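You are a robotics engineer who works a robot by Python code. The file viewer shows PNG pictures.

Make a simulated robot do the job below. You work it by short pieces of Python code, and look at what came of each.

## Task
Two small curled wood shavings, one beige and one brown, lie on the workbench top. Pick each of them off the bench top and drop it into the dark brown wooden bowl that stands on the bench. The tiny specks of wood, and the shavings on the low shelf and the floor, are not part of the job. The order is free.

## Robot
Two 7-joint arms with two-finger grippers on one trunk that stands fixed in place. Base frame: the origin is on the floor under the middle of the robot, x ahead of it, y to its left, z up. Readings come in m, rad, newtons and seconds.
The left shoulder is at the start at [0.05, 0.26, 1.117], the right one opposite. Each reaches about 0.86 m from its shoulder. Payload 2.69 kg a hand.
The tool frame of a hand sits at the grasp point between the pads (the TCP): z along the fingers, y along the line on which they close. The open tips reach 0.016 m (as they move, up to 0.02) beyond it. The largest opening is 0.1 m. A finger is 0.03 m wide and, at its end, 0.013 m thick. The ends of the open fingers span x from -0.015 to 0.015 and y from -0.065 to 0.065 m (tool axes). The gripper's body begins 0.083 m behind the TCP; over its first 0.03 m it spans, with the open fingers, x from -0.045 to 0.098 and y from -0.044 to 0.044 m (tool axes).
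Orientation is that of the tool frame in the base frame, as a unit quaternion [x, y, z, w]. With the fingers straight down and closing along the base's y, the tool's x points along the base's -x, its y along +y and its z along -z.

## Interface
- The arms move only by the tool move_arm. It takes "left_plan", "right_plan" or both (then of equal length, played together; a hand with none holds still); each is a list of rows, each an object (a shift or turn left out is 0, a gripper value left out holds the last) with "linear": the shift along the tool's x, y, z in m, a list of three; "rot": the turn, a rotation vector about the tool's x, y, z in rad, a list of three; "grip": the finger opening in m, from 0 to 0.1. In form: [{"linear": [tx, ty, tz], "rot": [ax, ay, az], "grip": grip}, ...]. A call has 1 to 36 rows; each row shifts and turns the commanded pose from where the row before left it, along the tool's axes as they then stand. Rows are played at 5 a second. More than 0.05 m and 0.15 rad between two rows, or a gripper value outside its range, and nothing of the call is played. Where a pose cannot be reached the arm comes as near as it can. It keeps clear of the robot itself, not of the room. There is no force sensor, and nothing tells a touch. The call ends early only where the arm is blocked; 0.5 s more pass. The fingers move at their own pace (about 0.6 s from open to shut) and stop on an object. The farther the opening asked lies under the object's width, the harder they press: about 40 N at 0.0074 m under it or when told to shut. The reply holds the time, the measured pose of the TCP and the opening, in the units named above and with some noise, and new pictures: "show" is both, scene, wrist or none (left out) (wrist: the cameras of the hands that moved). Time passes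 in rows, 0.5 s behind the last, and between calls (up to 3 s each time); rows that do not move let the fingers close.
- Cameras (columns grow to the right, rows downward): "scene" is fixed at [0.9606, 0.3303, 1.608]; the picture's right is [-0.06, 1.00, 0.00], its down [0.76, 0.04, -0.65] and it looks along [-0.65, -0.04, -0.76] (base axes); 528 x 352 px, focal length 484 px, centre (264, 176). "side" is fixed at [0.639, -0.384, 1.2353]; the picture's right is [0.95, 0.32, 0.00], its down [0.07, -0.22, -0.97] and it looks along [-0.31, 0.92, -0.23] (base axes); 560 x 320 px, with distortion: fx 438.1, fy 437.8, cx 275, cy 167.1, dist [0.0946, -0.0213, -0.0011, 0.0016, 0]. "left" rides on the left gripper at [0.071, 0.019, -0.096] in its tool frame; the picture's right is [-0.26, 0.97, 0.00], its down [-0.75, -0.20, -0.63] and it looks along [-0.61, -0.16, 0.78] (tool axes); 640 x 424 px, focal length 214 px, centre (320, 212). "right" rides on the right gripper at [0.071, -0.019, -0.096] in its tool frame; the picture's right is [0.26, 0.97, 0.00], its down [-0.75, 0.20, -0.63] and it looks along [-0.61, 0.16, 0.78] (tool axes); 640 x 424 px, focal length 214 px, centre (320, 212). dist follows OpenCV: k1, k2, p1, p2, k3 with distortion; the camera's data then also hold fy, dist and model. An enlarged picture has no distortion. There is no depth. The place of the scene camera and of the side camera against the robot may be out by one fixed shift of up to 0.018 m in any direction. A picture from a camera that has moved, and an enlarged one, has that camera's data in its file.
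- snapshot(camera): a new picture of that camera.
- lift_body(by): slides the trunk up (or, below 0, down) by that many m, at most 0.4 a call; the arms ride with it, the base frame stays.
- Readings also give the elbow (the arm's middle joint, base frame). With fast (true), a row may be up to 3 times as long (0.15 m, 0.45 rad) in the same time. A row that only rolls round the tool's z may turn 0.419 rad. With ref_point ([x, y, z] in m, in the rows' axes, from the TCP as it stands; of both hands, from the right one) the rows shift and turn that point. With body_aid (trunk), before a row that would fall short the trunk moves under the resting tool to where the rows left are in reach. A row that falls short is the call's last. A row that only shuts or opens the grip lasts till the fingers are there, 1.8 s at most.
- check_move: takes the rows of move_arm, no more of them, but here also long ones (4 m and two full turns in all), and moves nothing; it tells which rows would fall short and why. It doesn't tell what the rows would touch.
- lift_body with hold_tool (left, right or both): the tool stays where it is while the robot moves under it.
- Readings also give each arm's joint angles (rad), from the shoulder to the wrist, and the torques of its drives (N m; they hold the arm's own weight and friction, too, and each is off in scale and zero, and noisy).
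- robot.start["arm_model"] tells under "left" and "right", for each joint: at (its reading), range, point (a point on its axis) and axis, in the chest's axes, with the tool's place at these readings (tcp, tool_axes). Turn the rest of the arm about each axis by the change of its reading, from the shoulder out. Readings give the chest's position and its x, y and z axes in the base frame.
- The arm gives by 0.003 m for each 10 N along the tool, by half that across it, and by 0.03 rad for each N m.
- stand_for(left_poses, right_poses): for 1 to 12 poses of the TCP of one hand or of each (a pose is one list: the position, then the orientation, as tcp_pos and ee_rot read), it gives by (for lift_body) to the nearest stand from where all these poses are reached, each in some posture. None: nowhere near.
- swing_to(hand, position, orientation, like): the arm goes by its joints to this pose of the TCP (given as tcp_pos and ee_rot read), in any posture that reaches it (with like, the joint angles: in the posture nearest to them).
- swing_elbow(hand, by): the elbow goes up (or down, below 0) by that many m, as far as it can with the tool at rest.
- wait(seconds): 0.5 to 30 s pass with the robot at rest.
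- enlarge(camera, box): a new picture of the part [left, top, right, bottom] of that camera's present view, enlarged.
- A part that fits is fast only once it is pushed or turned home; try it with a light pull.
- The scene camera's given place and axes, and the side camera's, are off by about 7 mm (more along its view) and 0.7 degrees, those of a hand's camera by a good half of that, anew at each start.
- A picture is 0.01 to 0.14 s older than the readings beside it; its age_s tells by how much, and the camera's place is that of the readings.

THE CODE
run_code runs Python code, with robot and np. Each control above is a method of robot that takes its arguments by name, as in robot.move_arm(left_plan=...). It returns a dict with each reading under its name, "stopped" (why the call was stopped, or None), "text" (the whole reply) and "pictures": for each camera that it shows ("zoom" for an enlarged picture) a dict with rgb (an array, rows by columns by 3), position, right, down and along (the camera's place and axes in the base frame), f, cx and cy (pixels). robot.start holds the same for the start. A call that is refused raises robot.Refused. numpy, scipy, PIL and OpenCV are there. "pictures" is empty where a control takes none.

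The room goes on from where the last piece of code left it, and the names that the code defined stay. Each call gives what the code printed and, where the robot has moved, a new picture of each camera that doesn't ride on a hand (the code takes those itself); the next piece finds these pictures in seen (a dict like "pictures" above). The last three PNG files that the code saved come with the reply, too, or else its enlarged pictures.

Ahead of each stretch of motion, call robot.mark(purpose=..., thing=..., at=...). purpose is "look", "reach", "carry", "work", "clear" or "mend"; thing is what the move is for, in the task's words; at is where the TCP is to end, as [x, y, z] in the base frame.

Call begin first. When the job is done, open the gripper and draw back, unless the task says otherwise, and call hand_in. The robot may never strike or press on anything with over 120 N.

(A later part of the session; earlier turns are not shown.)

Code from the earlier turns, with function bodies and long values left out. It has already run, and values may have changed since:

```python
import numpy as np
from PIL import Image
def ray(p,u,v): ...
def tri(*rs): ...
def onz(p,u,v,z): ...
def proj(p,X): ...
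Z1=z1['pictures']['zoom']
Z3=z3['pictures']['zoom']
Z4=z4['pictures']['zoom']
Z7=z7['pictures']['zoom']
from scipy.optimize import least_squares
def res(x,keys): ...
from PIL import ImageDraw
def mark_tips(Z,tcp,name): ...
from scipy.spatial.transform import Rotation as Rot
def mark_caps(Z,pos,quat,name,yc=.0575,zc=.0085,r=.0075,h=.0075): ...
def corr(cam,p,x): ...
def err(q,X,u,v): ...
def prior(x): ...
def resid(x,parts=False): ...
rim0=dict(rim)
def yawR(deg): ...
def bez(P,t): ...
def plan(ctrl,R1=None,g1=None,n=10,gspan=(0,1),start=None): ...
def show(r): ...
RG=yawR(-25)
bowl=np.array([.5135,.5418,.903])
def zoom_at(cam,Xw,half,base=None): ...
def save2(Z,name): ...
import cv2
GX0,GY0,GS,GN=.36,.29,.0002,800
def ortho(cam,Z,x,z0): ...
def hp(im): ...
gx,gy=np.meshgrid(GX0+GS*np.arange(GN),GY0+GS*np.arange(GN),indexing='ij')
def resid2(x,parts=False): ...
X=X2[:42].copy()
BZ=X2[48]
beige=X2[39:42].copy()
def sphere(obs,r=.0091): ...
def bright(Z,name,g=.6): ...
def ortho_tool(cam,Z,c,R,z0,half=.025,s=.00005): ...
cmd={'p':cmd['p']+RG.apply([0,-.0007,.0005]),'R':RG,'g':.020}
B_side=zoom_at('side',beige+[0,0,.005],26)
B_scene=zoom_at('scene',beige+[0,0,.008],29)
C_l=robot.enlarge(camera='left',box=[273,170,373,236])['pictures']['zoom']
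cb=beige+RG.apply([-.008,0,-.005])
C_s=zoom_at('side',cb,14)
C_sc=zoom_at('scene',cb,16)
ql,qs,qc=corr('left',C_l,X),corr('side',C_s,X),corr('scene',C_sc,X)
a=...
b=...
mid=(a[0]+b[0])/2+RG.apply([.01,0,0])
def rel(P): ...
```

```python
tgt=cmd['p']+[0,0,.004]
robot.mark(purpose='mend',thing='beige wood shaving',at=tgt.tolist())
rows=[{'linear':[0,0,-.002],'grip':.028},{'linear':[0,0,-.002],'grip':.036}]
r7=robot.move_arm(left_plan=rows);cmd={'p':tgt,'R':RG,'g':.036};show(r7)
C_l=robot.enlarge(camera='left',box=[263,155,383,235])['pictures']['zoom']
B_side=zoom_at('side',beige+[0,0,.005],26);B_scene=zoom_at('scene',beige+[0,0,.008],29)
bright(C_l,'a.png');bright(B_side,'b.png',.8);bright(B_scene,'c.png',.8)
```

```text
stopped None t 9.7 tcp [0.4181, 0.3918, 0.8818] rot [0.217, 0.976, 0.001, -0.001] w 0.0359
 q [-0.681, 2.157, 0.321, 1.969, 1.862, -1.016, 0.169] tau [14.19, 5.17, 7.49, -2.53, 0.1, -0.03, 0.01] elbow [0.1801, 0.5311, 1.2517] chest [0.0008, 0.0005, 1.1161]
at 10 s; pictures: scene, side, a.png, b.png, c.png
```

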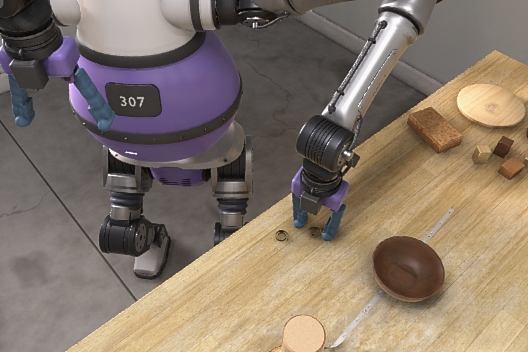

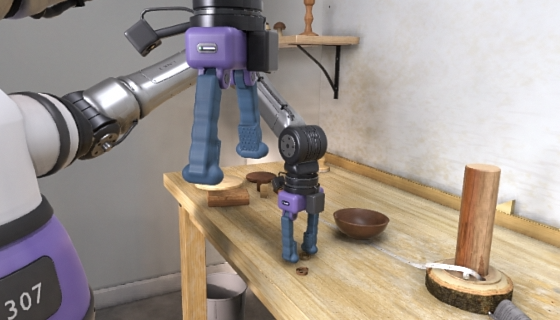

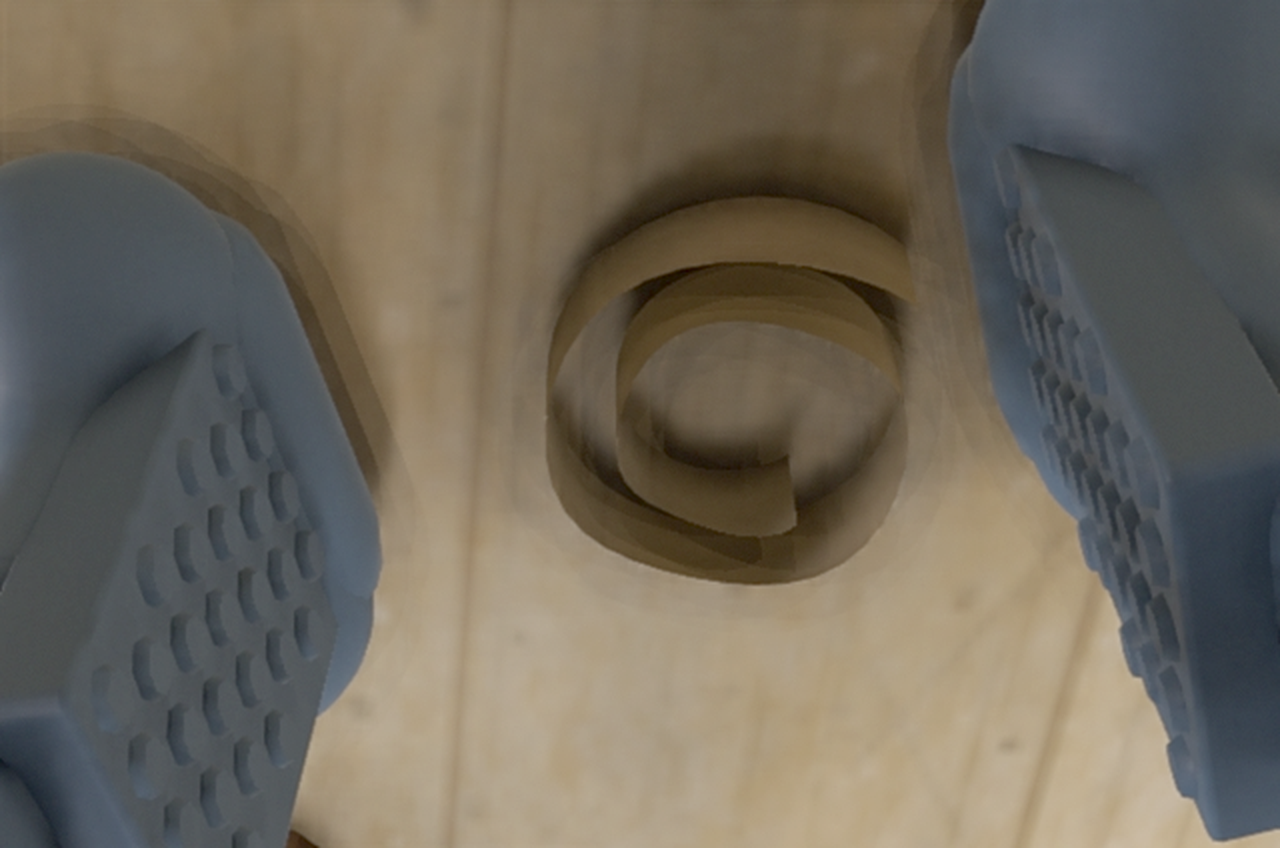

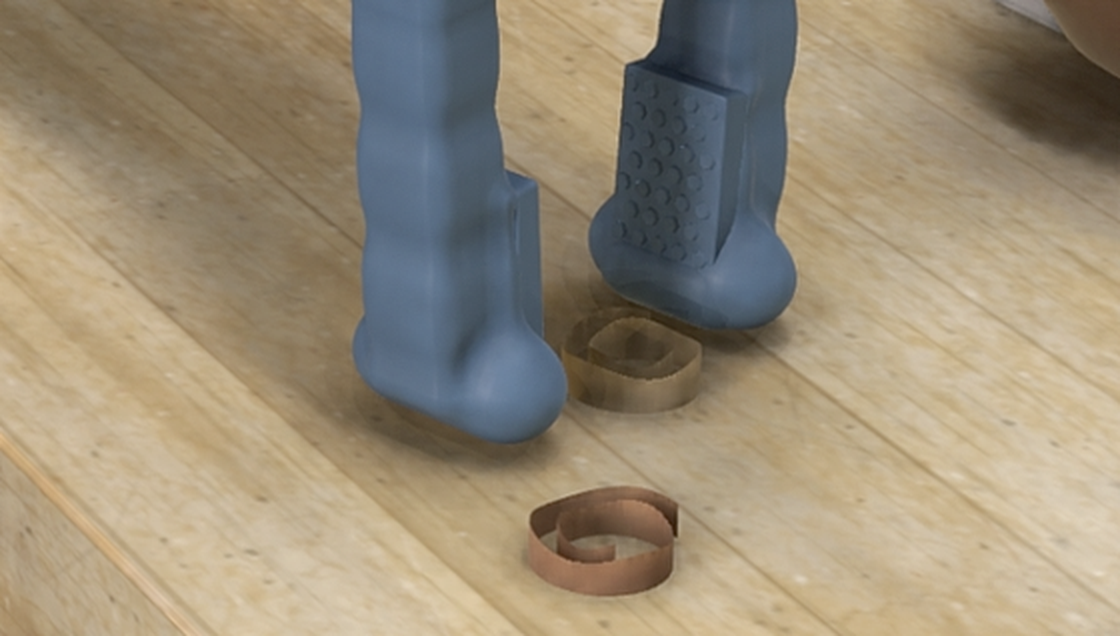

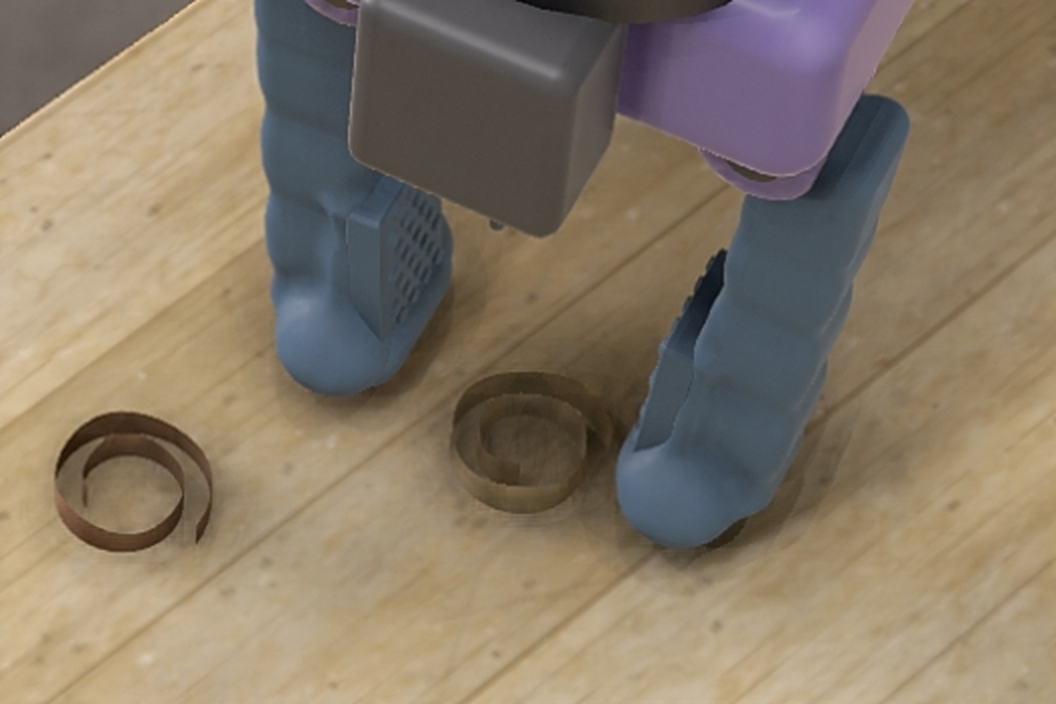

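```python
ql=corr('left',C_l,X)
bot=[(908,245),(850,212),(760,196),(680,207),(610,247),(565,310),(548,380),(556,402),(582,452),(620,487),(800,510),(850,470),(888,425),(896,368),(870,305),(820,274),(750,266),(680,277),(637,315),(619,370),(625,410),(660,450),(720,469),(790,456)]
Pb=np.array([onz(ql,u/2,v/2,BZ) for u,v in bot])
# spiral fit on the bottom edge
def fit_spiral(P,c0):
    def f(p):
        d=P[:,:2]-p[:2];th=np.unwrap(np.arctan2(d[:,1],d[:,0]));return (np.hypot(*d.T)-(p[2]+p[3]*(th-th[0])))*1e3
    s=least_squares(f,[*c0,.013,-.0006],x_scale=1e-3);d=P[:,:2]-s.x[:2];th=np.unwrap(np.arctan2(d[:,1],d[:,0]))
    return s.x,th[0],th[-1]-th[0],s.fun
sp,th0,span,fr=fit_spiral(Pb,Pb[:,:2].mean(0));print(sp,np.degrees(th0),np.degrees(span),np.round(fr,2))
def outline(sp,th0,span,n=600):
    t=np.linspace(0,span,n);r=sp[2]+sp[3]*t
    return t,np.c_[sp[0]+r*np.cos(th0+t),sp[1]+r*np.sin(th0+t)]
t,Ol=outline(sp,th0,span)
for a in range(20,200,10):
    n=np.array([np.cos(np.radians(a)),np.sin(np.radians(a))]);s=Ol@n
    print(a,round((s.max()-s.min())*1e3,2),int(np.degrees(t[s.argmax()])),int(np.degrees(t[s.argmin()])))
# heights from the top edge in the hand picture
top=[(913,301),(850,275),(780,264),(700,267),(630,292),(580,338),(560,500),(620,552),(700,577),(765,584),(830,570),(885,520),(880,372),(820,335),(750,323),(690,331),(645,362),(630,490),(690,526),(750,536),(795,522)]
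for u,v in top:
    o,d=ray(ql,u/2,v/2);hs=np.linspace(.004,.009,101);Pq=o+np.outer((BZ+hs-o[2])/d[2],d)
    D=np.linalg.norm(Pq[:,None,:2]-Ol[None],axis=-1);i,j=np.unravel_index(D.argmin(),D.shape);print((int(np.degrees(t[j])),round(hs[i]*1e3,1),round(D[i,j]*1e3,2)),end=' ')
im=Image.fromarray((255*(B_side['rgb']/255.)**.8).astype('u1')).resize((1120,636),Image.LANCZOS);d=ImageDraw.Draw(im);qs=corr('side',B_side,X)
for p in Ol[::6]:
    for z,col in((0,(255,0,0)),(.0065,(0,0,255))):
        u,v=2*proj(qs,np.array([*p,BZ+z]));d.point((u,v),fill=col)
im.crop((480,260,780,460)).resize((1200,800),Image.LANCZOS).save('a.png')
```

```text
[ 0.4279  0.3903  0.0129 -0.0006] 95.93827250820021 614.7185269775403 [ 0.16  0.09  0.05  0.21  0.15 -0.07  0.15 -0.12 -0.22 -0.23  0.26 -0.36
 -0.06 -0.11  0.05 -0.16 -0.44  0.11  0.05 -0.06  0.07  0.09  0.07  0.3 ]
20 21.52 280 100
30 21.3 290 110
40 21.07 300 121
50 20.85 309 130
60 21.78 0 140
70 22.83 0 150
80 23.52 0 161
90 23.84 0 170
100 23.77 1 180
110 23.54 11 190
120 23.32 21 200
130 23.09 30 210
140 22.87 41 220
150 22.64 51 230
160 22.42 60 240
170 22.19 70 250
180 21.97 81 260
190 21.75 91 269
(2, np.float64(6.4), np.float64(0.06)) (20, np.float64(7.0), np.float64(0.05)) (38, np.float64(7.4), np.float64(0.06)) (58, np.float64(6.8), np.float64(0.05)) (79, np.float64(6.0), np.float64(0.03)) (98, np.float64(6.0), np.float64(0.01)) (150, np.float64(7.6), np.float64(0.01)) (182, np.float64(6.2), np.float64(0.03)) (211, np.float64(5.9), np.float64(0.02)) (232, np.float64(6.6), np.float64(0.03)) (256, np.float64(7.4), np.float64(0.08)) (283, np.float64(7.0), np.float64(0.03)) (350, np.float64(7.0), np.float64(0.01)) (379, np.float64(7.2), np.float64(0.07)) (405, np.float64(6.8), np.float64(0.04)) (429, np.float64(5.9), np.float64(0.06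)) (453, np.float64(5.7), np.float64(0.01)) (514, np.float64(7.6), np.float64(0.01)) (556, np.float64(6.6), np.float64(0.03)) (588, np.float64(7.0), np.float64(0.02)) (614, np.float64(7.0), np.float64(0.02))
at 10 s; pictures: a.png
```

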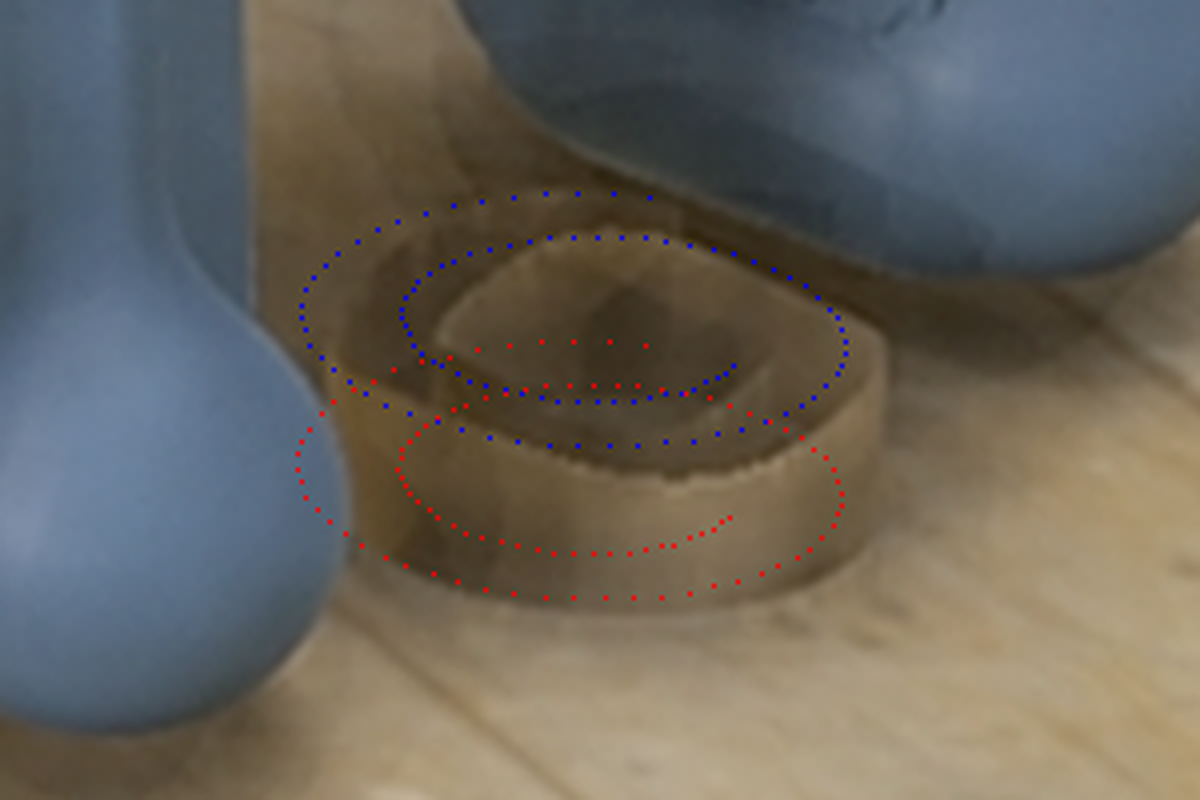

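```python
REF=ortho('scene',Z1,X,BZ);REFH=hp(REF[0])
REFok=REF[1]&(np.hypot(gx-.4188,gy-.3898)>.017)&(np.hypot(gx-.4396,gy-.3306)>.017)
def ortho_q(q,z0):
    P=np.stack([gx,gy,np.full_like(gx,z0)],-1)-q['position'];d=P@q['along']
    u=q['cx']+q['f']*(P@q['right'])/d-.5;v=q['cy']+q['f']*(P@q['down'])/d-.5
    im=cv2.remap(q['rgb'],u.astype('f4'),v.astype('f4'),cv2.INTER_CUBIC)
    ok=(d>0)&(u>2)&(v>2)&(u<q['rgb'].shape[1]-3)&(v<q['rgb'].shape[0]-3)&(im[...,0].astype(int)>im[...,2].astype(int)+12)
    return im,ok
def locate(Z,W=30,M=16):
    q=corr('left',Z,X);im,ok=ortho_q(q,BZ);Hh=hp(im);m=[]
    for i in range(60,GN-60,20):
      for j in range(60,GN-60,20):
        sl=np.s_[i-W:i+W+1,j-W:j+W+1];s2=np.s_[i-W-M:i+W+M+1,j-W-M:j+W+M+1]
        if not(REFok[sl].all() and ok[s2].all()):continue
        c=cv2.matchTemplate(Hh[s2],REFH[sl],cv2.TM_CCOEFF_NORMED);a,b=np.unravel_index(c.argmax(),c.shape)
        if c.max()<.65 or min(a,b)<1 or max(a,b)>2*M-1:continue
        m.append((np.array([GX0+GS*i,GY0+GS*j,BZ]),proj(q,np.array([GX0+GS*(i+a-M),GY0+GS*(j+b-M),BZ]))))
    def mk(p):
        q2=dict(q);q2['position']=q['position']+p[:3];R=Rot.from_rotvec(p[3:])
        for k in('right','down','along'):q2[k]=R.apply(q[k])
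        return q2
    def f(p):
        q2=mk(p);return np.r_[np.concatenate([(onz(q2,*uv,BZ)-P)[:2] for P,uv in m])/.0003,p[:3]/.0012,p[3:]/.002]
    s=least_squares(f,np.zeros(6),x_scale=1e-3,loss='soft_l1');print('locate',len(m),s.x,np.median(abs(s.fun[:-6]))*.3,'mm')
    return s.x,mk
Wl=robot.enlarge(camera='left',box=[200,100,440,260])['pictures']['zoom']
print(Wl['position'],C_l['position'])
p_,mk=locate(Wl);q2=mk(p_);ql2=dict(ql);ql2.update({k:q2[k] for k in('position','right','down','along')})
Pb=np.array([onz(ql2,u/2,v/2,BZ) for u,v in bot]);sp,th0,span,fr=fit_spiral(Pb,Pb[:,:2].mean(0));print(sp,np.degrees(th0))
t,Ol=outline(sp,th0,span)
n=np.array([np.cos(np.radians(154)),np.sin(np.radians(154))]);m_=np.array([-n[1],n[0]]);s=Ol@n
gc=(Ol[s.argmax()]+Ol[s.argmin()])/2;print('width',s.max()-s.min(),'grasp centre',gc)
a=sphere([('side',B_side,[(569,391),(554,428),(516,443),(482,433),(557,356)]),('scene',B_scene,[(275,335),(293,377),(335,394),(366,387)])])
b=sphere([('side',B_side,[(797,279),(783,314),(749,328),(784,245)]),('scene',B_scene,[(617,486),(636,530),(679,547),(716,535),(625,456)])])
mid=(a[0]+b[0])/2+RG.apply([.01,0,0]);print('mid',mid,'cmd',cmd['p'],a[0][2]-.0091-BZ,b[0][2]-.0091-BZ)
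ims=[]
for cam,Z,box in(('side',B_side,(480,260,780,460)),('scene',B_scene,(380,340,680,540))):
    im=Image.fromarray((255*(Z['rgb']/255.)**.8).astype('u1'));im=im.resize((im.width*2,im.height*2),Image.LANCZOS);d=ImageDraw.Draw(im);q=corr(cam,Z,X)
    for p in Ol[::6]:
        for z,col in((0,(255,0,0)),(.0065,(0,0,255))):d.point(tuple(2*proj(q,np.array([*p,BZ+z]))),fill=col)
    ims.append(np.array(im.crop(box).resize((750,500),Image.LANCZOS)))
Image.fromarray(np.hstack(ims)).save('a.png')
```

```text
[0.3628 0.438  0.976 ] [0.3628 0.438  0.976 ]
locate 107 [ 0.0007 -0.0001  0.0013  0.0011 -0.0011 -0.0003] 0.06255656981790647 mm
[ 0.4294  0.3899  0.0131 -0.0007] 95.89358854614613
width 0.02281034584032518 grasp centre [0.4285 0.3903]
mid [0.4193 0.3904 0.8704] cmd [0.4187 0.3904 0.8807] 0.0019904493771123466 0.0016686431534452817
at 10 s; pictures: a.png
```

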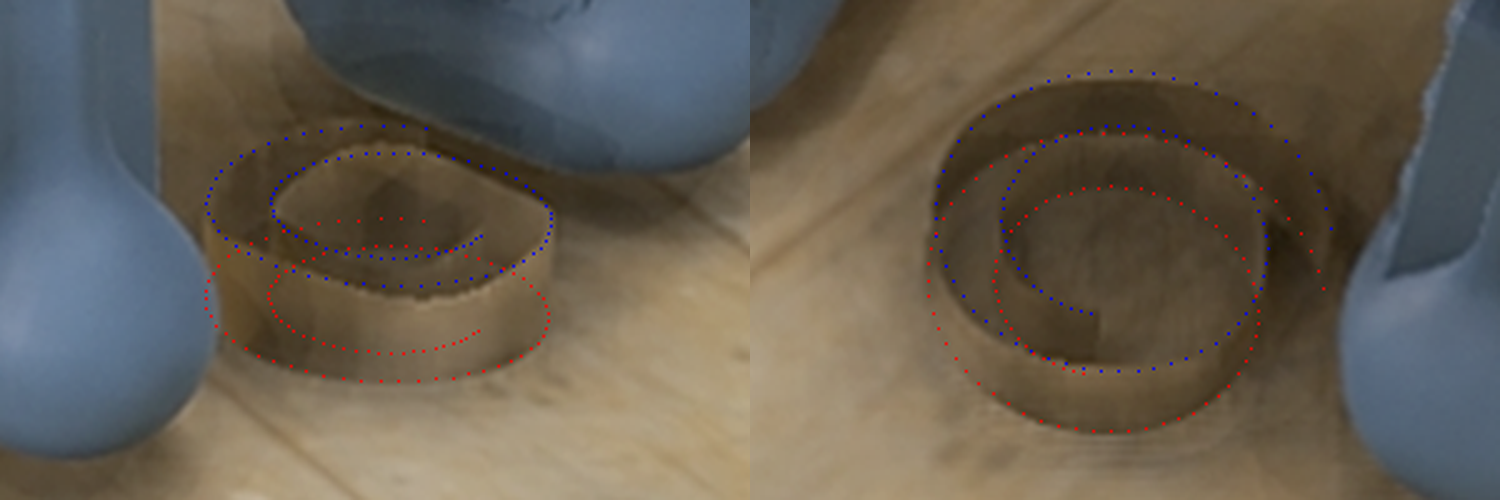

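```python
RG2=yawR(64)
def plan_s(path,R1,grips,ss,start=None):
    st=start or cmd;p,R=st['p'],st['R'];R0=R;rv=(R0.inv()*R1).as_rotvec();rows=[]
    for pn,s,g in zip(path,ss,grips):
        Rn=R0*Rot.from_rotvec(rv*s);rows.append({'linear':R.inv().apply(np.array(pn)-p).tolist(),'rot':(R.inv()*Rn).as_rotvec().tolist(),'grip':float(g)});p,R=np.array(pn),Rn
    return rows,{'p':p,'R':R,'g':grips[-1]}
c0=cmd['p'];c1=np.array([gc[0]-.0004,gc[1],.8807]);c2=c1+RG2.apply([0,.002,0]);c2[2]=.8777
steps=np.array([.08,.14]+[.142]*8+[.125,.072]);ss=np.cumsum(steps)/steps.sum()
path=[]
for i in range(12):
    w=min(1,(i+1)/5);w=.5-.5*np.cos(np.pi*w);p=c0*(1-w)+c1*w;p[2]=.8807+.002*np.sin(np.pi*(i+1)/12);path.append(p)
path+=[(c1+c2)/2,c2,c2];ss=list(ss)+[1,1,1];grips=[.036]*12+[.036,.031,.0258]
rows,end=plan_s(path,RG2,grips,ss)
print(max(np.linalg.norm(r['rot']) for r in rows),robot.check_move(left_plan=rows)['text'])
robot.mark(purpose='mend',thing='beige wood shaving',at=c2.tolist())
r8=robot.move_arm(left_plan=rows);cmd=end;show(r8)
ctr=np.array([*gc,BZ+.003])
C_l=robot.enlarge(camera='left',box=[273,150,373,216])['pictures']['zoom']
B_side=zoom_at('side',ctr+[0,0,.005],20);B_scene=zoom_at('scene',ctr+[0,0,.008],29)
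bright(C_l,'a.png');bright(B_side,'b.png',.8);bright(B_scene,'c.png',.8)
```

```text
0.1420313656581092 every row is in reach
stopped None t 13.7 tcp [0.4247, 0.3914, 0.8793] rot [-0.532, 0.847, 0.001, 0.001] w 0.0258
 q [-0.648, 2.309, 0.185, 1.943, 2.009, -0.869, 1.648] tau [12.4, 4.65, 6.05, -4.28, -0.23, 0.74, 0.1] elbow [0.2007, 0.5023, 1.2854] chest [-0.0003, -0.0001, 1.1165]
at 14 s; pictures: scene, side, a.png, b.png, c.png
```

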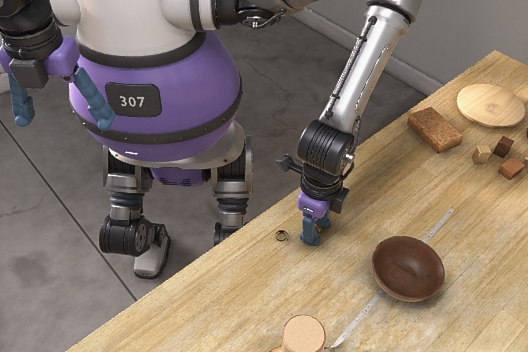

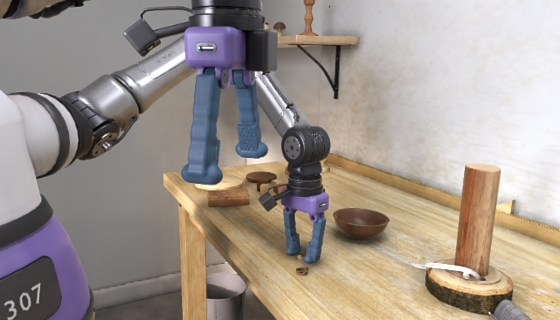

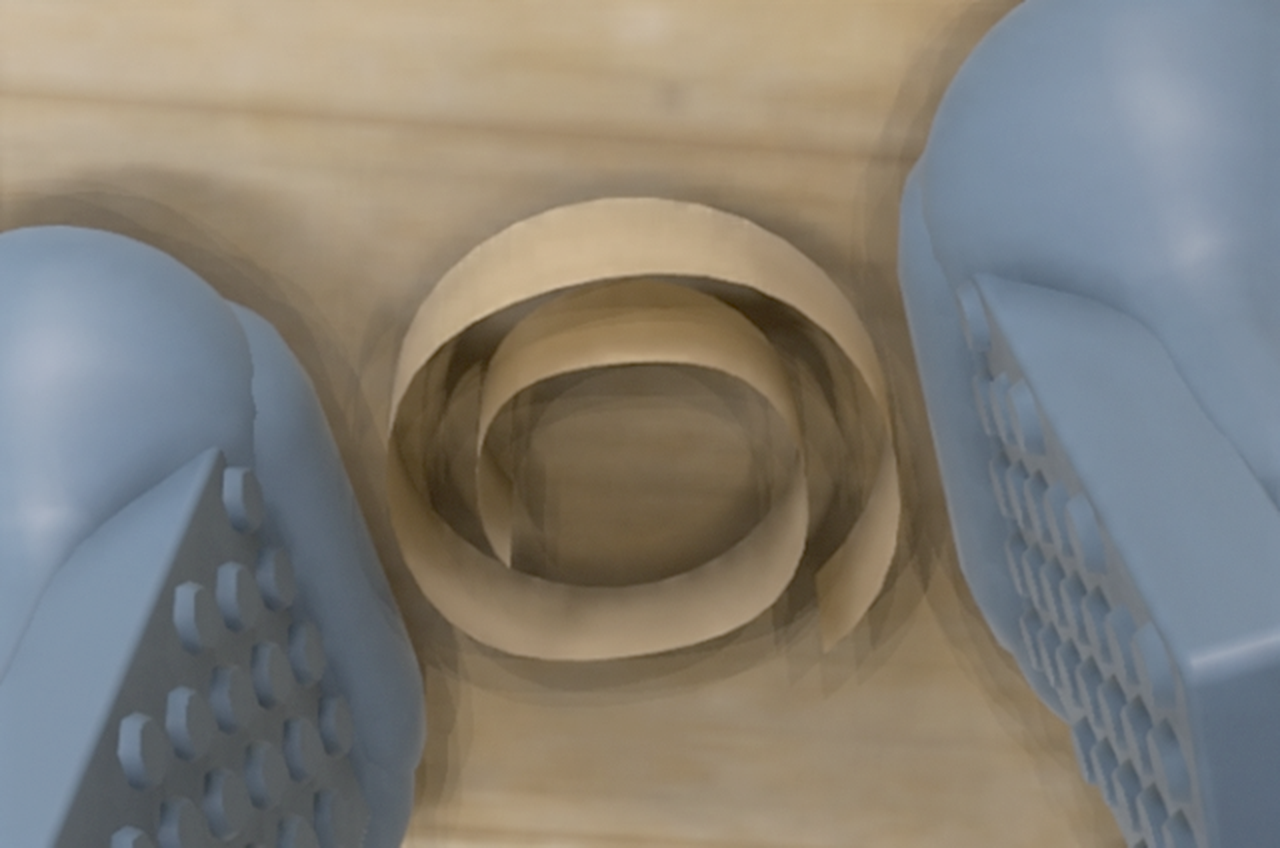

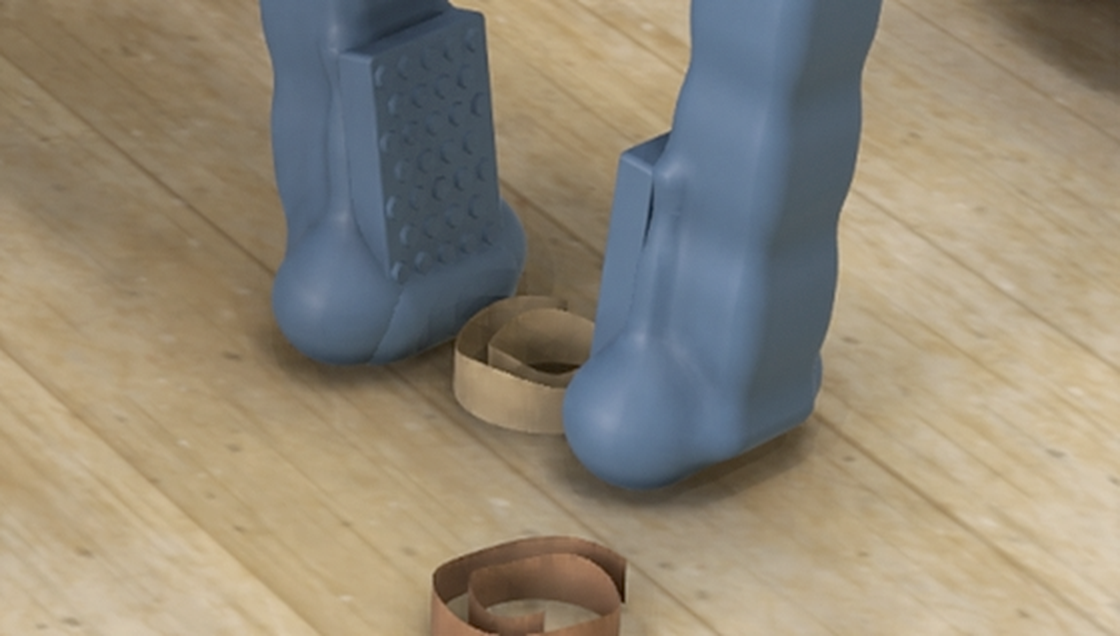

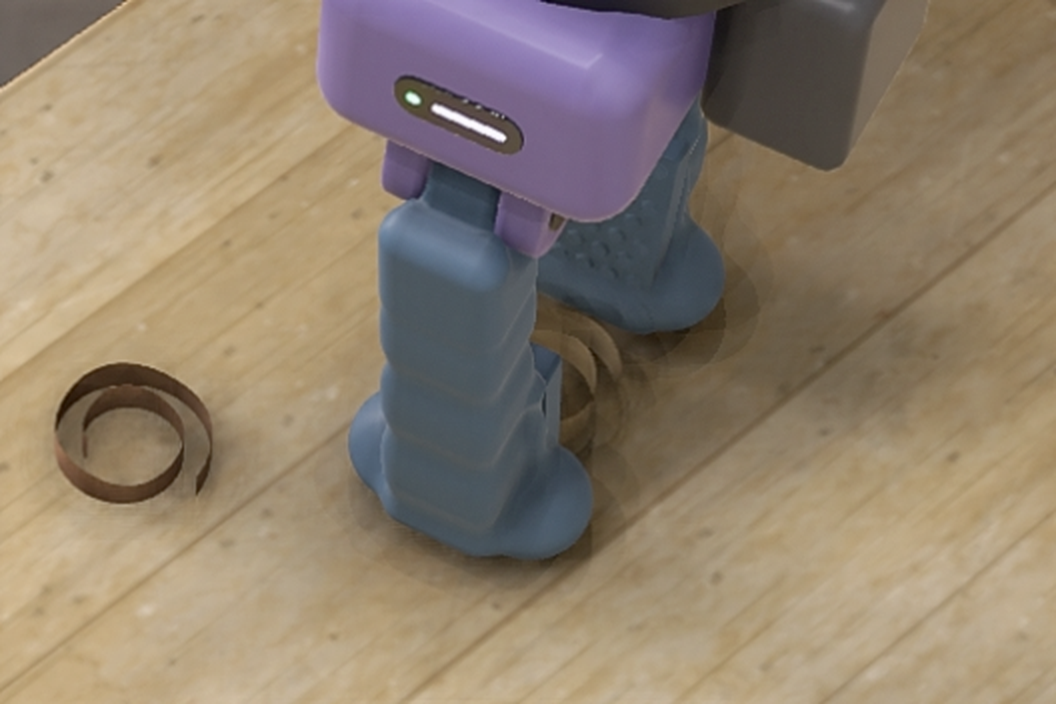

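```python
Wl=robot.enlarge(camera='left',box=[200,90,440,250])['pictures']['zoom']
p_,mk=locate(Wl);q2=mk(p_);ql2=corr('left',C_l,X);ql2.update({k:q2[k] for k in('position','right','down','along')})
bot2=[(817,575),(850,530),(875,470),(880,385),(835,290),(750,225),(640,197),(540,215),(460,262),(410,335),(395,440),(440,515),(510,567),(610,587),(700,568),(770,518),(800,450),(770,345),(700,293),(640,281),(560,297),(500,345),(484,440),(513,498)]
Pb=np.array([onz(ql2,u/2,v/2,BZ) for u,v in bot2]);sp2,th02,span2,fr=fit_spiral(Pb,Pb[:,:2].mean(0));print(sp2,np.degrees(th02),np.round(fr,1),'moved',RG2.inv().apply([*(sp2[:2]-sp[:2]),0]))
_,Ol2=outline(sp2,th02,span2);n=RG2.apply([0,1,0])[:2];s=Ol2@n;print('ring extent',s.min(),s.max(),s.max()-s.min())
def bar_y(q,pts,sign,R,H=.0065,r=.0065):
    # y (along closing dir) of the innermost line of a tip bar from points on its inner outline
    ey=R.apply([0,1,0]);out=[]
    for u,v in pts:
        o,d=ray(q,u/2,v/2);dy,dz=d@ey,d[2];L=np.hypot(dy,dz)
        y0=o@ey+dy/dz*(BZ+H-o[2]);out.append(y0+sign*r*L/abs(dz)-sign*r)
    return np.array(out)
ym=bar_y(ql2,[(320,400),(360,520),(400,620)],-1,RG2);yp=bar_y(ql2,[(905,300),(932,440),(958,560)],1,RG2);print(ym,yp,'gap',yp.mean()-ym.mean(),'free -y',s.min()-ym.mean(),'free +y',yp.mean()-s.max())
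a=sphere([('side',B_side,[(563,420),(580,468),(640,489),(590,365)]),('scene',B_scene,[(349,440),(360,410),(362,478)])]);print(a,a[0][2]-.0091-BZ)
```

```text
locate 72 [-0.0003  0.0001  0.0008 -0.0017 -0.0005  0.0004] 0.06424675391980551 mm
[ 0.4265  0.3912  0.0131 -0.0006] 98.12958250950163 [ 0.1 -0.  -0.1 -0.  -0.   0.   0.2  0.1  0.1 -0.1  0.2 -0.2 -0.2 -0.2
 -0.1  0.1  0.1 -0.1 -0.1 -0.1 -0.1 -0.1 -0.1  0.4] moved [-0.      0.0032  0.    ]
ring extent -0.22232242080261724 -0.19939466305004658 0.022927757752570666
[-0.2237 -0.2239 -0.2238] [-0.1974 -0.1975 -0.1974] gap 0.026380715966416224 free -y 0.0014807832347438765 free +y 0.001972174979101682
(array([0.4422, 0.3722, 0.8674]), np.float64(0.363002086349856)) -0.0011496260349487253
at 14 s; pictures: 098_zoom.png
```

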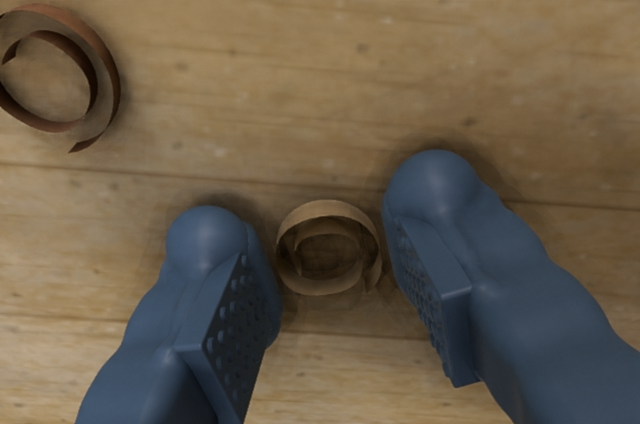

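```python
rows=[{'linear':[0,.0006,-.0003]},{'linear':[0,.0007,0]}]
tgt=cmd['p']+RG2.apply([0,.0013,-.0003])
robot.mark(purpose='mend',thing='beige wood shaving',at=tgt.tolist())
r9=robot.move_arm(left_plan=rows);cmd={'p':tgt,'R':RG2,'g':cmd['g']};show(r9)
C_l2=robot.enlarge(camera='left',box=[273,150,373,216])['pictures']['zoom']
Wl=robot.enlarge(camera='left',box=[200,90,440,250])['pictures']['zoom']
p_,mk=locate(Wl);q3=mk(p_);print('hand moved',RG2.inv().apply(q3['position']-q2['position']))
bright(C_l2,'a.png')
```

```text
stopped None t 14.2 tcp [0.4247, 0.3914, 0.8794] rot [-0.532, 0.847, 0.001, 0.001] w 0.0258
 q [-0.644, 2.309, 0.183, 1.946, 2.007, -0.869, 1.649] tau [14.36, 4.53, 5.78, -2.77, 0.21, 0.07, 0.06] elbow [0.2007, 0.5023, 1.2854] chest [0.0003, -0.0006, 1.1156]
locate 72 [-0.0002  0.      0.0009 -0.0015 -0.0002  0.0004] 0.06950363146718264 mm
hand moved [0.0001 0.     0.    ]
at 14 s; pictures: scene, side, a.png
```

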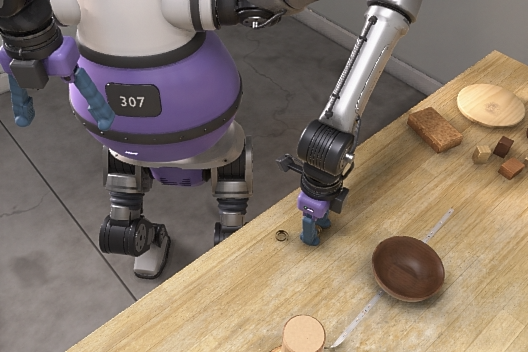

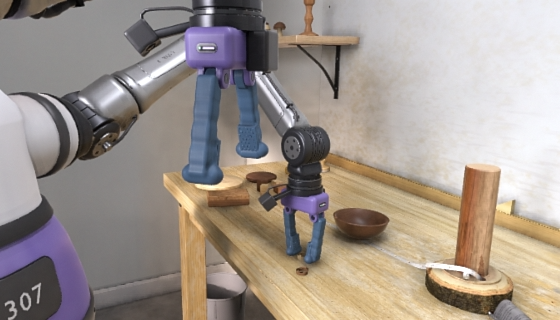

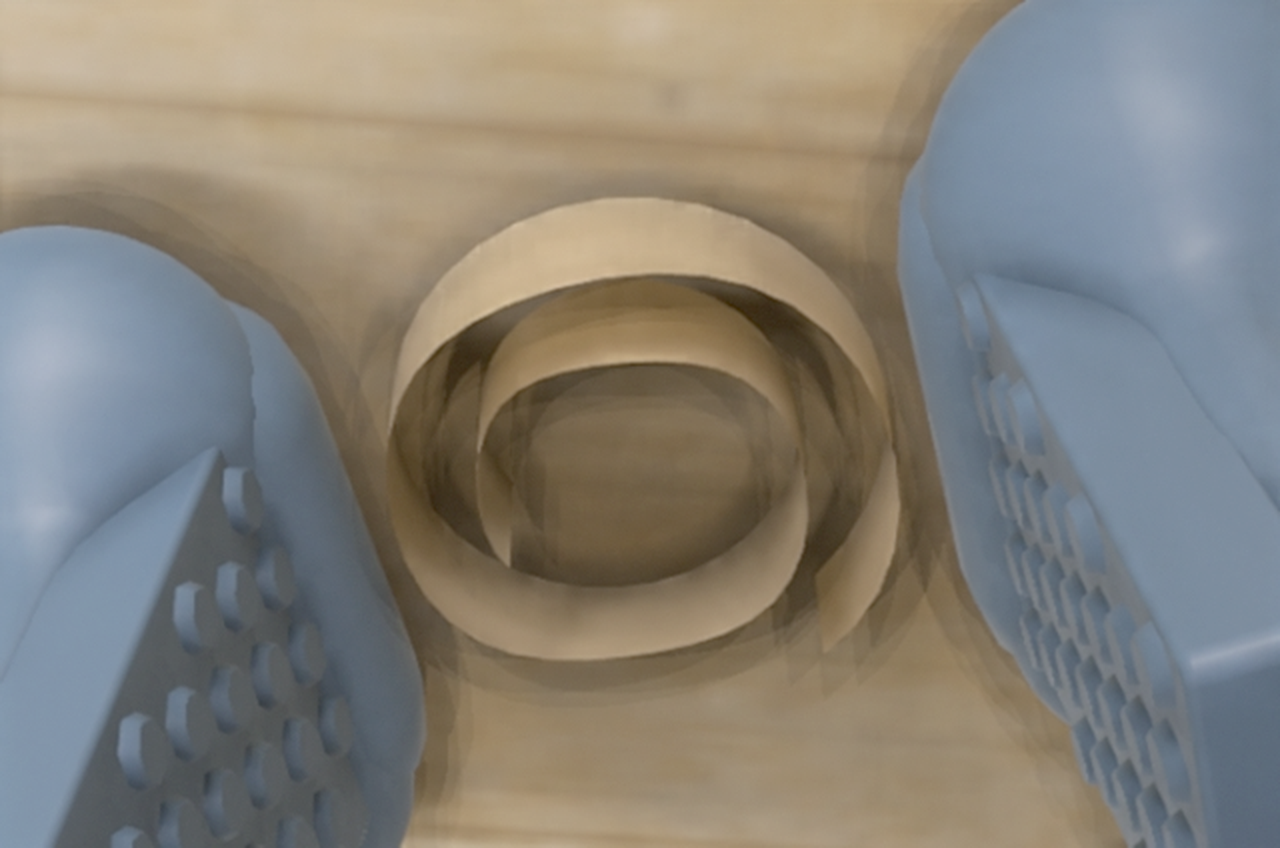

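```python
rows=[{'linear':[0,0,.0003],'grip':.0218},{'grip':.0218}]
tgt=cmd['p']+RG2.apply([0,0,.0003])
robot.mark(purpose='mend',thing='beige wood shaving',at=tgt.tolist())
r10=robot.move_arm(left_plan=rows);cmd={'p':tgt,'R':RG2,'g':.0218};show(r10)
ctr=np.array([*sp2[:2],BZ+.003])
C_l=robot.enlarge(camera='left',box=[273,150,373,216])['pictures']['zoom']
B_side=zoom_at('side',ctr+[0,0,.003],16)
bright(C_l,'a.png');bright(B_side,'b.png',.8)
```

```text
stopped None t 15.0 tcp [0.4248, 0.3928, 0.879] rot [-0.532, 0.847, 0.0, 0.0] w 0.0224
 q [-0.644, 2.306, 0.182, 1.944, 2.007, -0.869, 1.648] tau [13.96, 4.48, 5.69, -3.99, -0.16, 0.04, 0.03] elbow [0.2029, 0.5002, 1.2843] chest [0.0003, -0.0007, 1.1157]
at 15 s; pictures: scene, side, a.png, b.png
```

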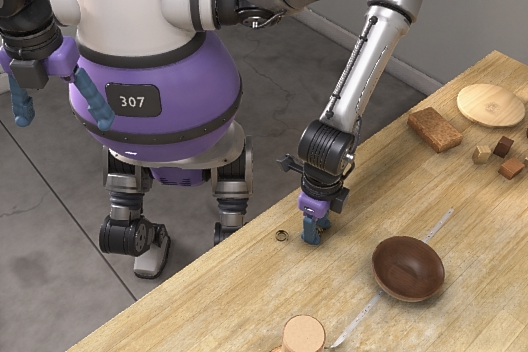

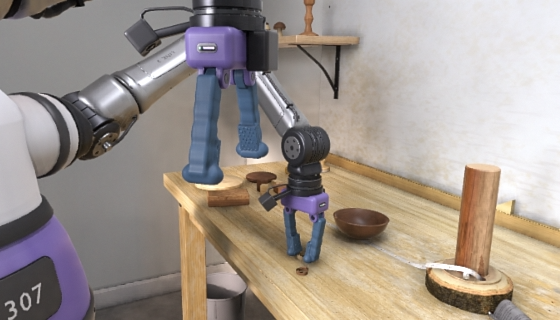

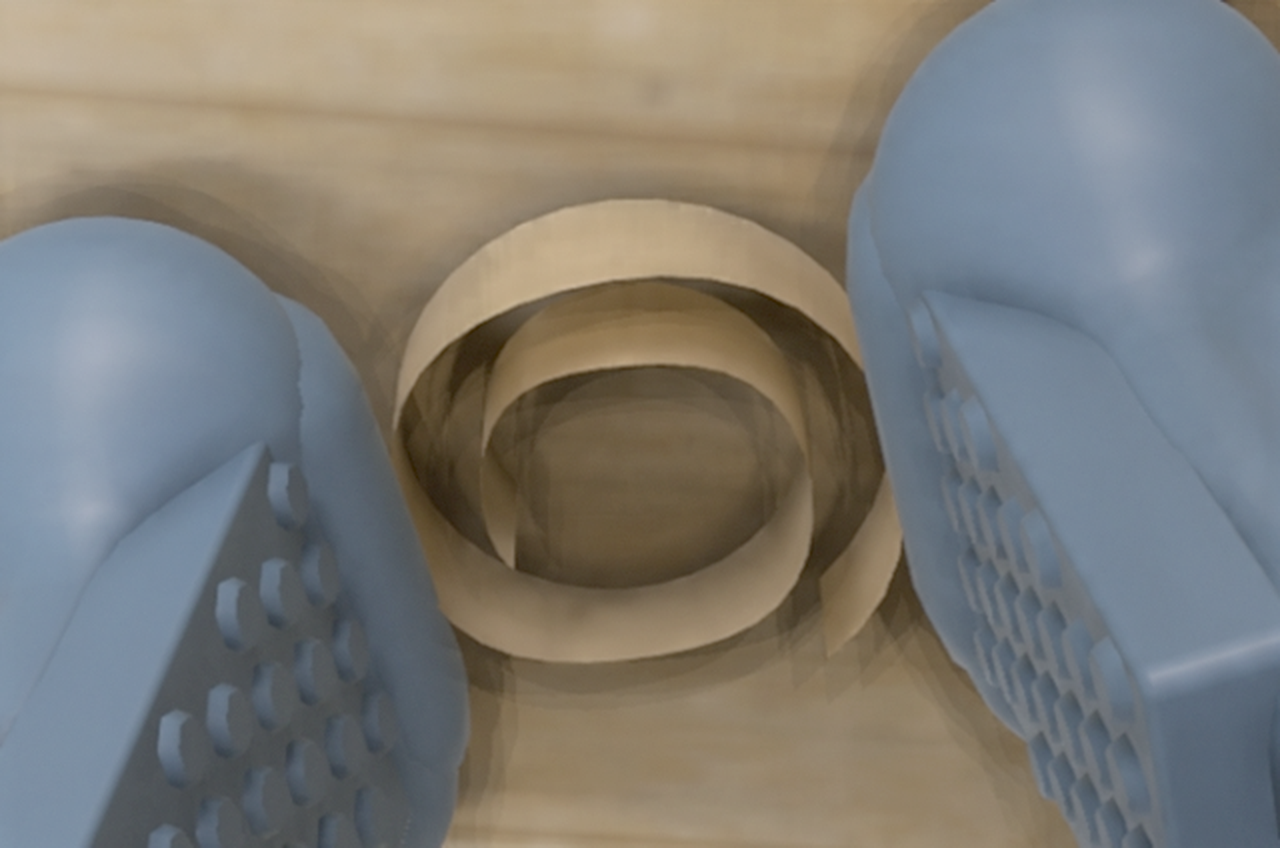

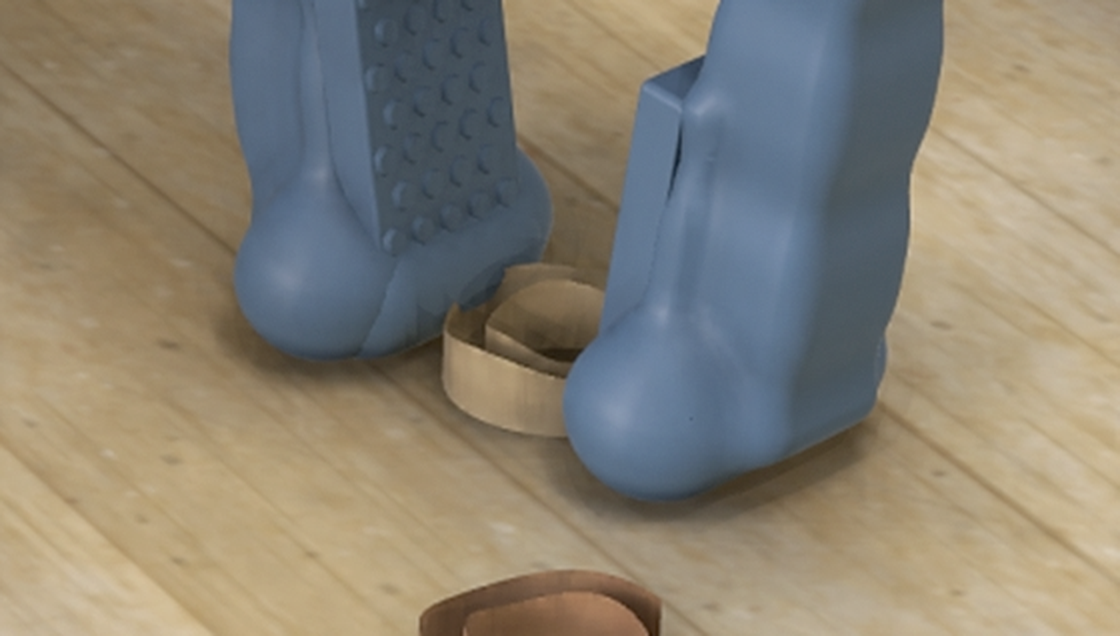

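```python
tgt=cmd['p']+[0,0,.02]
rows,end=plan([tgt],n=4)
robot.mark(purpose='carry',thing='beige wood shaving',at=[float(bowl[0]),float(bowl[1]),.9])
r11=robot.move_arm(left_plan=rows);cmd=end;show(r11)
C_l=robot.enlarge(camera='left',box=[273,150,373,216])['pictures']['zoom']
B_side=zoom_at('side',ctr+[0,0,.016],20)
bright(C_l,'a.png');bright(B_side,'b.png',.8)
```

```text
stopped None t 16.3 tcp [0.424, 0.3907, 0.8985] rot [-0.532, 0.847, 0.001, 0.001] w 0.0224
 q [-0.588, 2.3, 0.183, 1.951, 2.03, -0.916, 1.635] tau [14.52, 5.14, 6.9, -3.91, 0.23, -0.06, 0.0] elbow [0.1899, 0.5037, 1.2908] chest [0.0005, -0.0005, 1.1157]
at 16 s; pictures: scene, side, a.png, b.png
```

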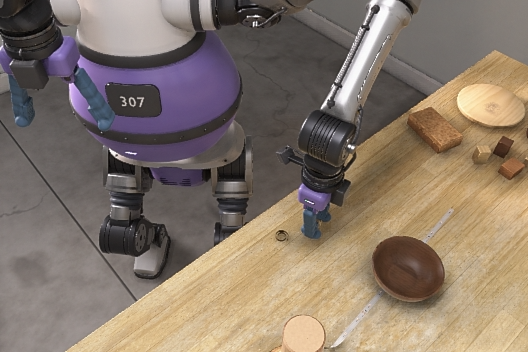

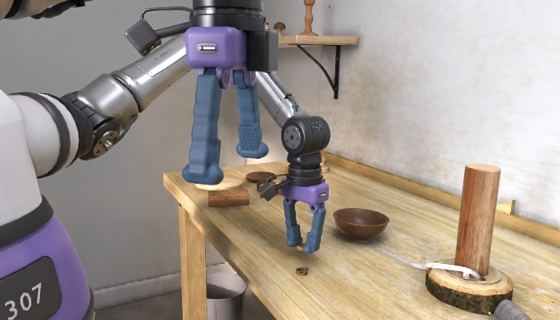

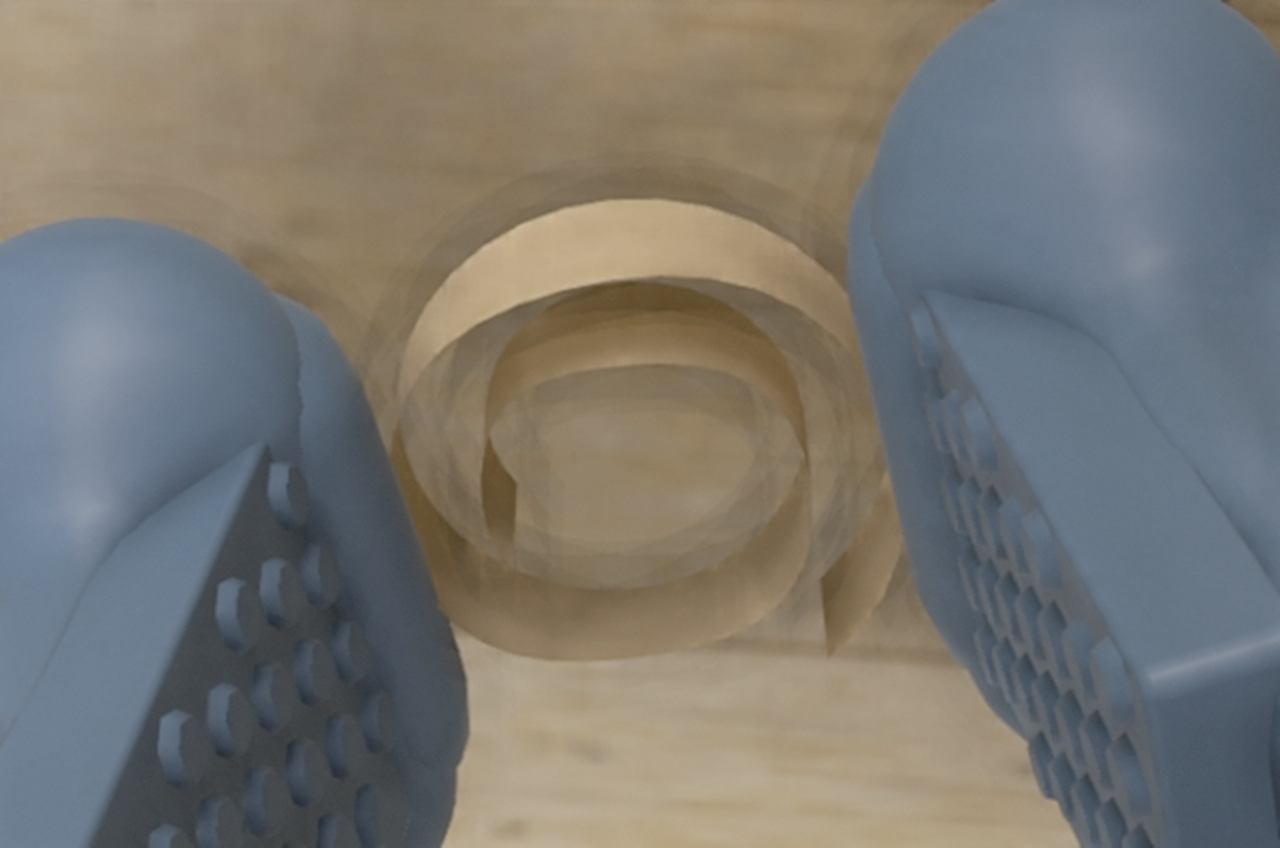

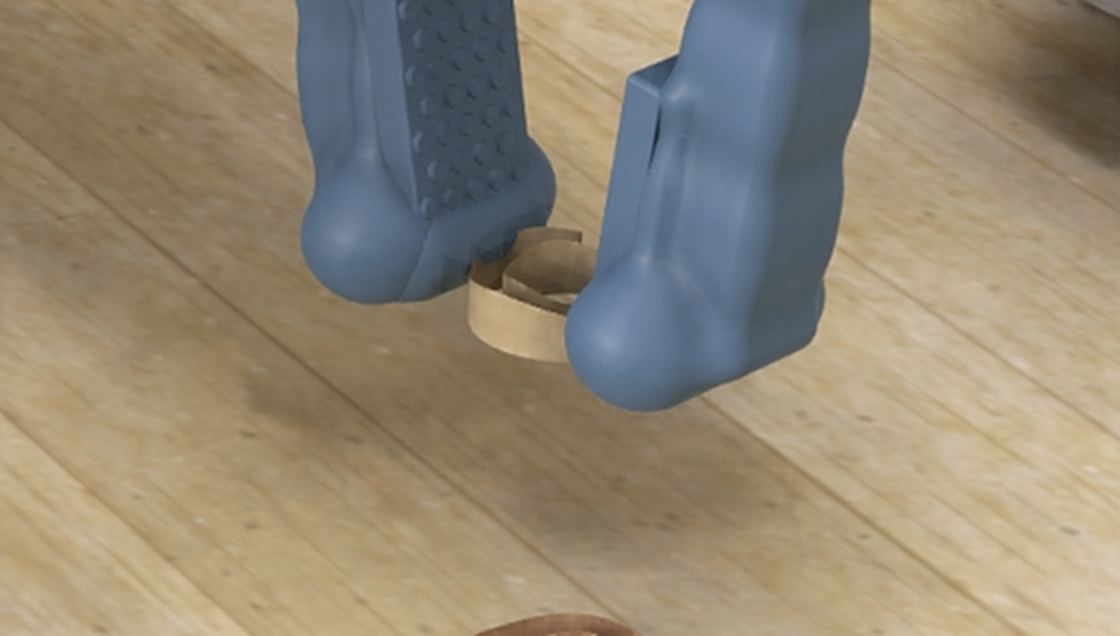

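```python
rim={'Z3':(corr('scene',Z3,X),rim0['Z3'][1]),'Z4':(corr('side',Z4,X),rim0['Z4'][1]),'Z7':(corr('left',Z7,X),rim0['Z7'][1])}
r=least_squares(res,[.55,.55,.9,.06,0,0],args=(['Z3','Z4','Z7'],));print('rim',r.x,np.std(r.fun));bowl=r.x[:3].copy()
assert np.linalg.norm(bowl-[.5135,.5418,.903])<.008
drop=np.array([bowl[0],bowl[1],.906])+RG2.apply([-.006,0,0]);p0=cmd['p']
rows,end=plan([[p0[0],p0[1],.975],[drop[0],drop[1],.99],drop],n=12)
print(max(np.linalg.norm(r['linear']) for r in rows));ck=robot.check_move(left_plan=rows)['text'];print(ck)
assert 'every row' in ck
robot.mark(purpose='carry',thing='beige wood shaving',at=drop.tolist())
r12=robot.move_arm(left_plan=rows,show='wrist');cmd=end;show(r12)
Image.fromarray(r12['pictures']['left']['rgb']).save('w.png')
B_side=zoom_at('side',bowl,34);B_scene=zoom_at('scene',bowl,48);bright(B_side,'b.png',.8);bright(B_scene,'c.png',.8)
```

```text
rim [0.5142 0.5417 0.9041 0.0591 0.0271 0.0241] 0.0011389523815996268
0.031190223138398046
every row is in reach
stopped None t 19.0 tcp [0.5182, 0.547, 0.9065] rot [-0.532, 0.847, 0.0, 0.0] w 0.0224
 q [-0.885, 2.234, 0.34, 1.257, 2.211, -1.143, 1.068] tau [18.94, 5.56, 6.66, -5.2, -0.03, 0.1, 0.12] elbow [0.2191, 0.5212, 1.233] chest [0.0005, -0.0004, 1.1157]
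at 19 s; pictures: scene, side, w.png, b.png, c.png
```

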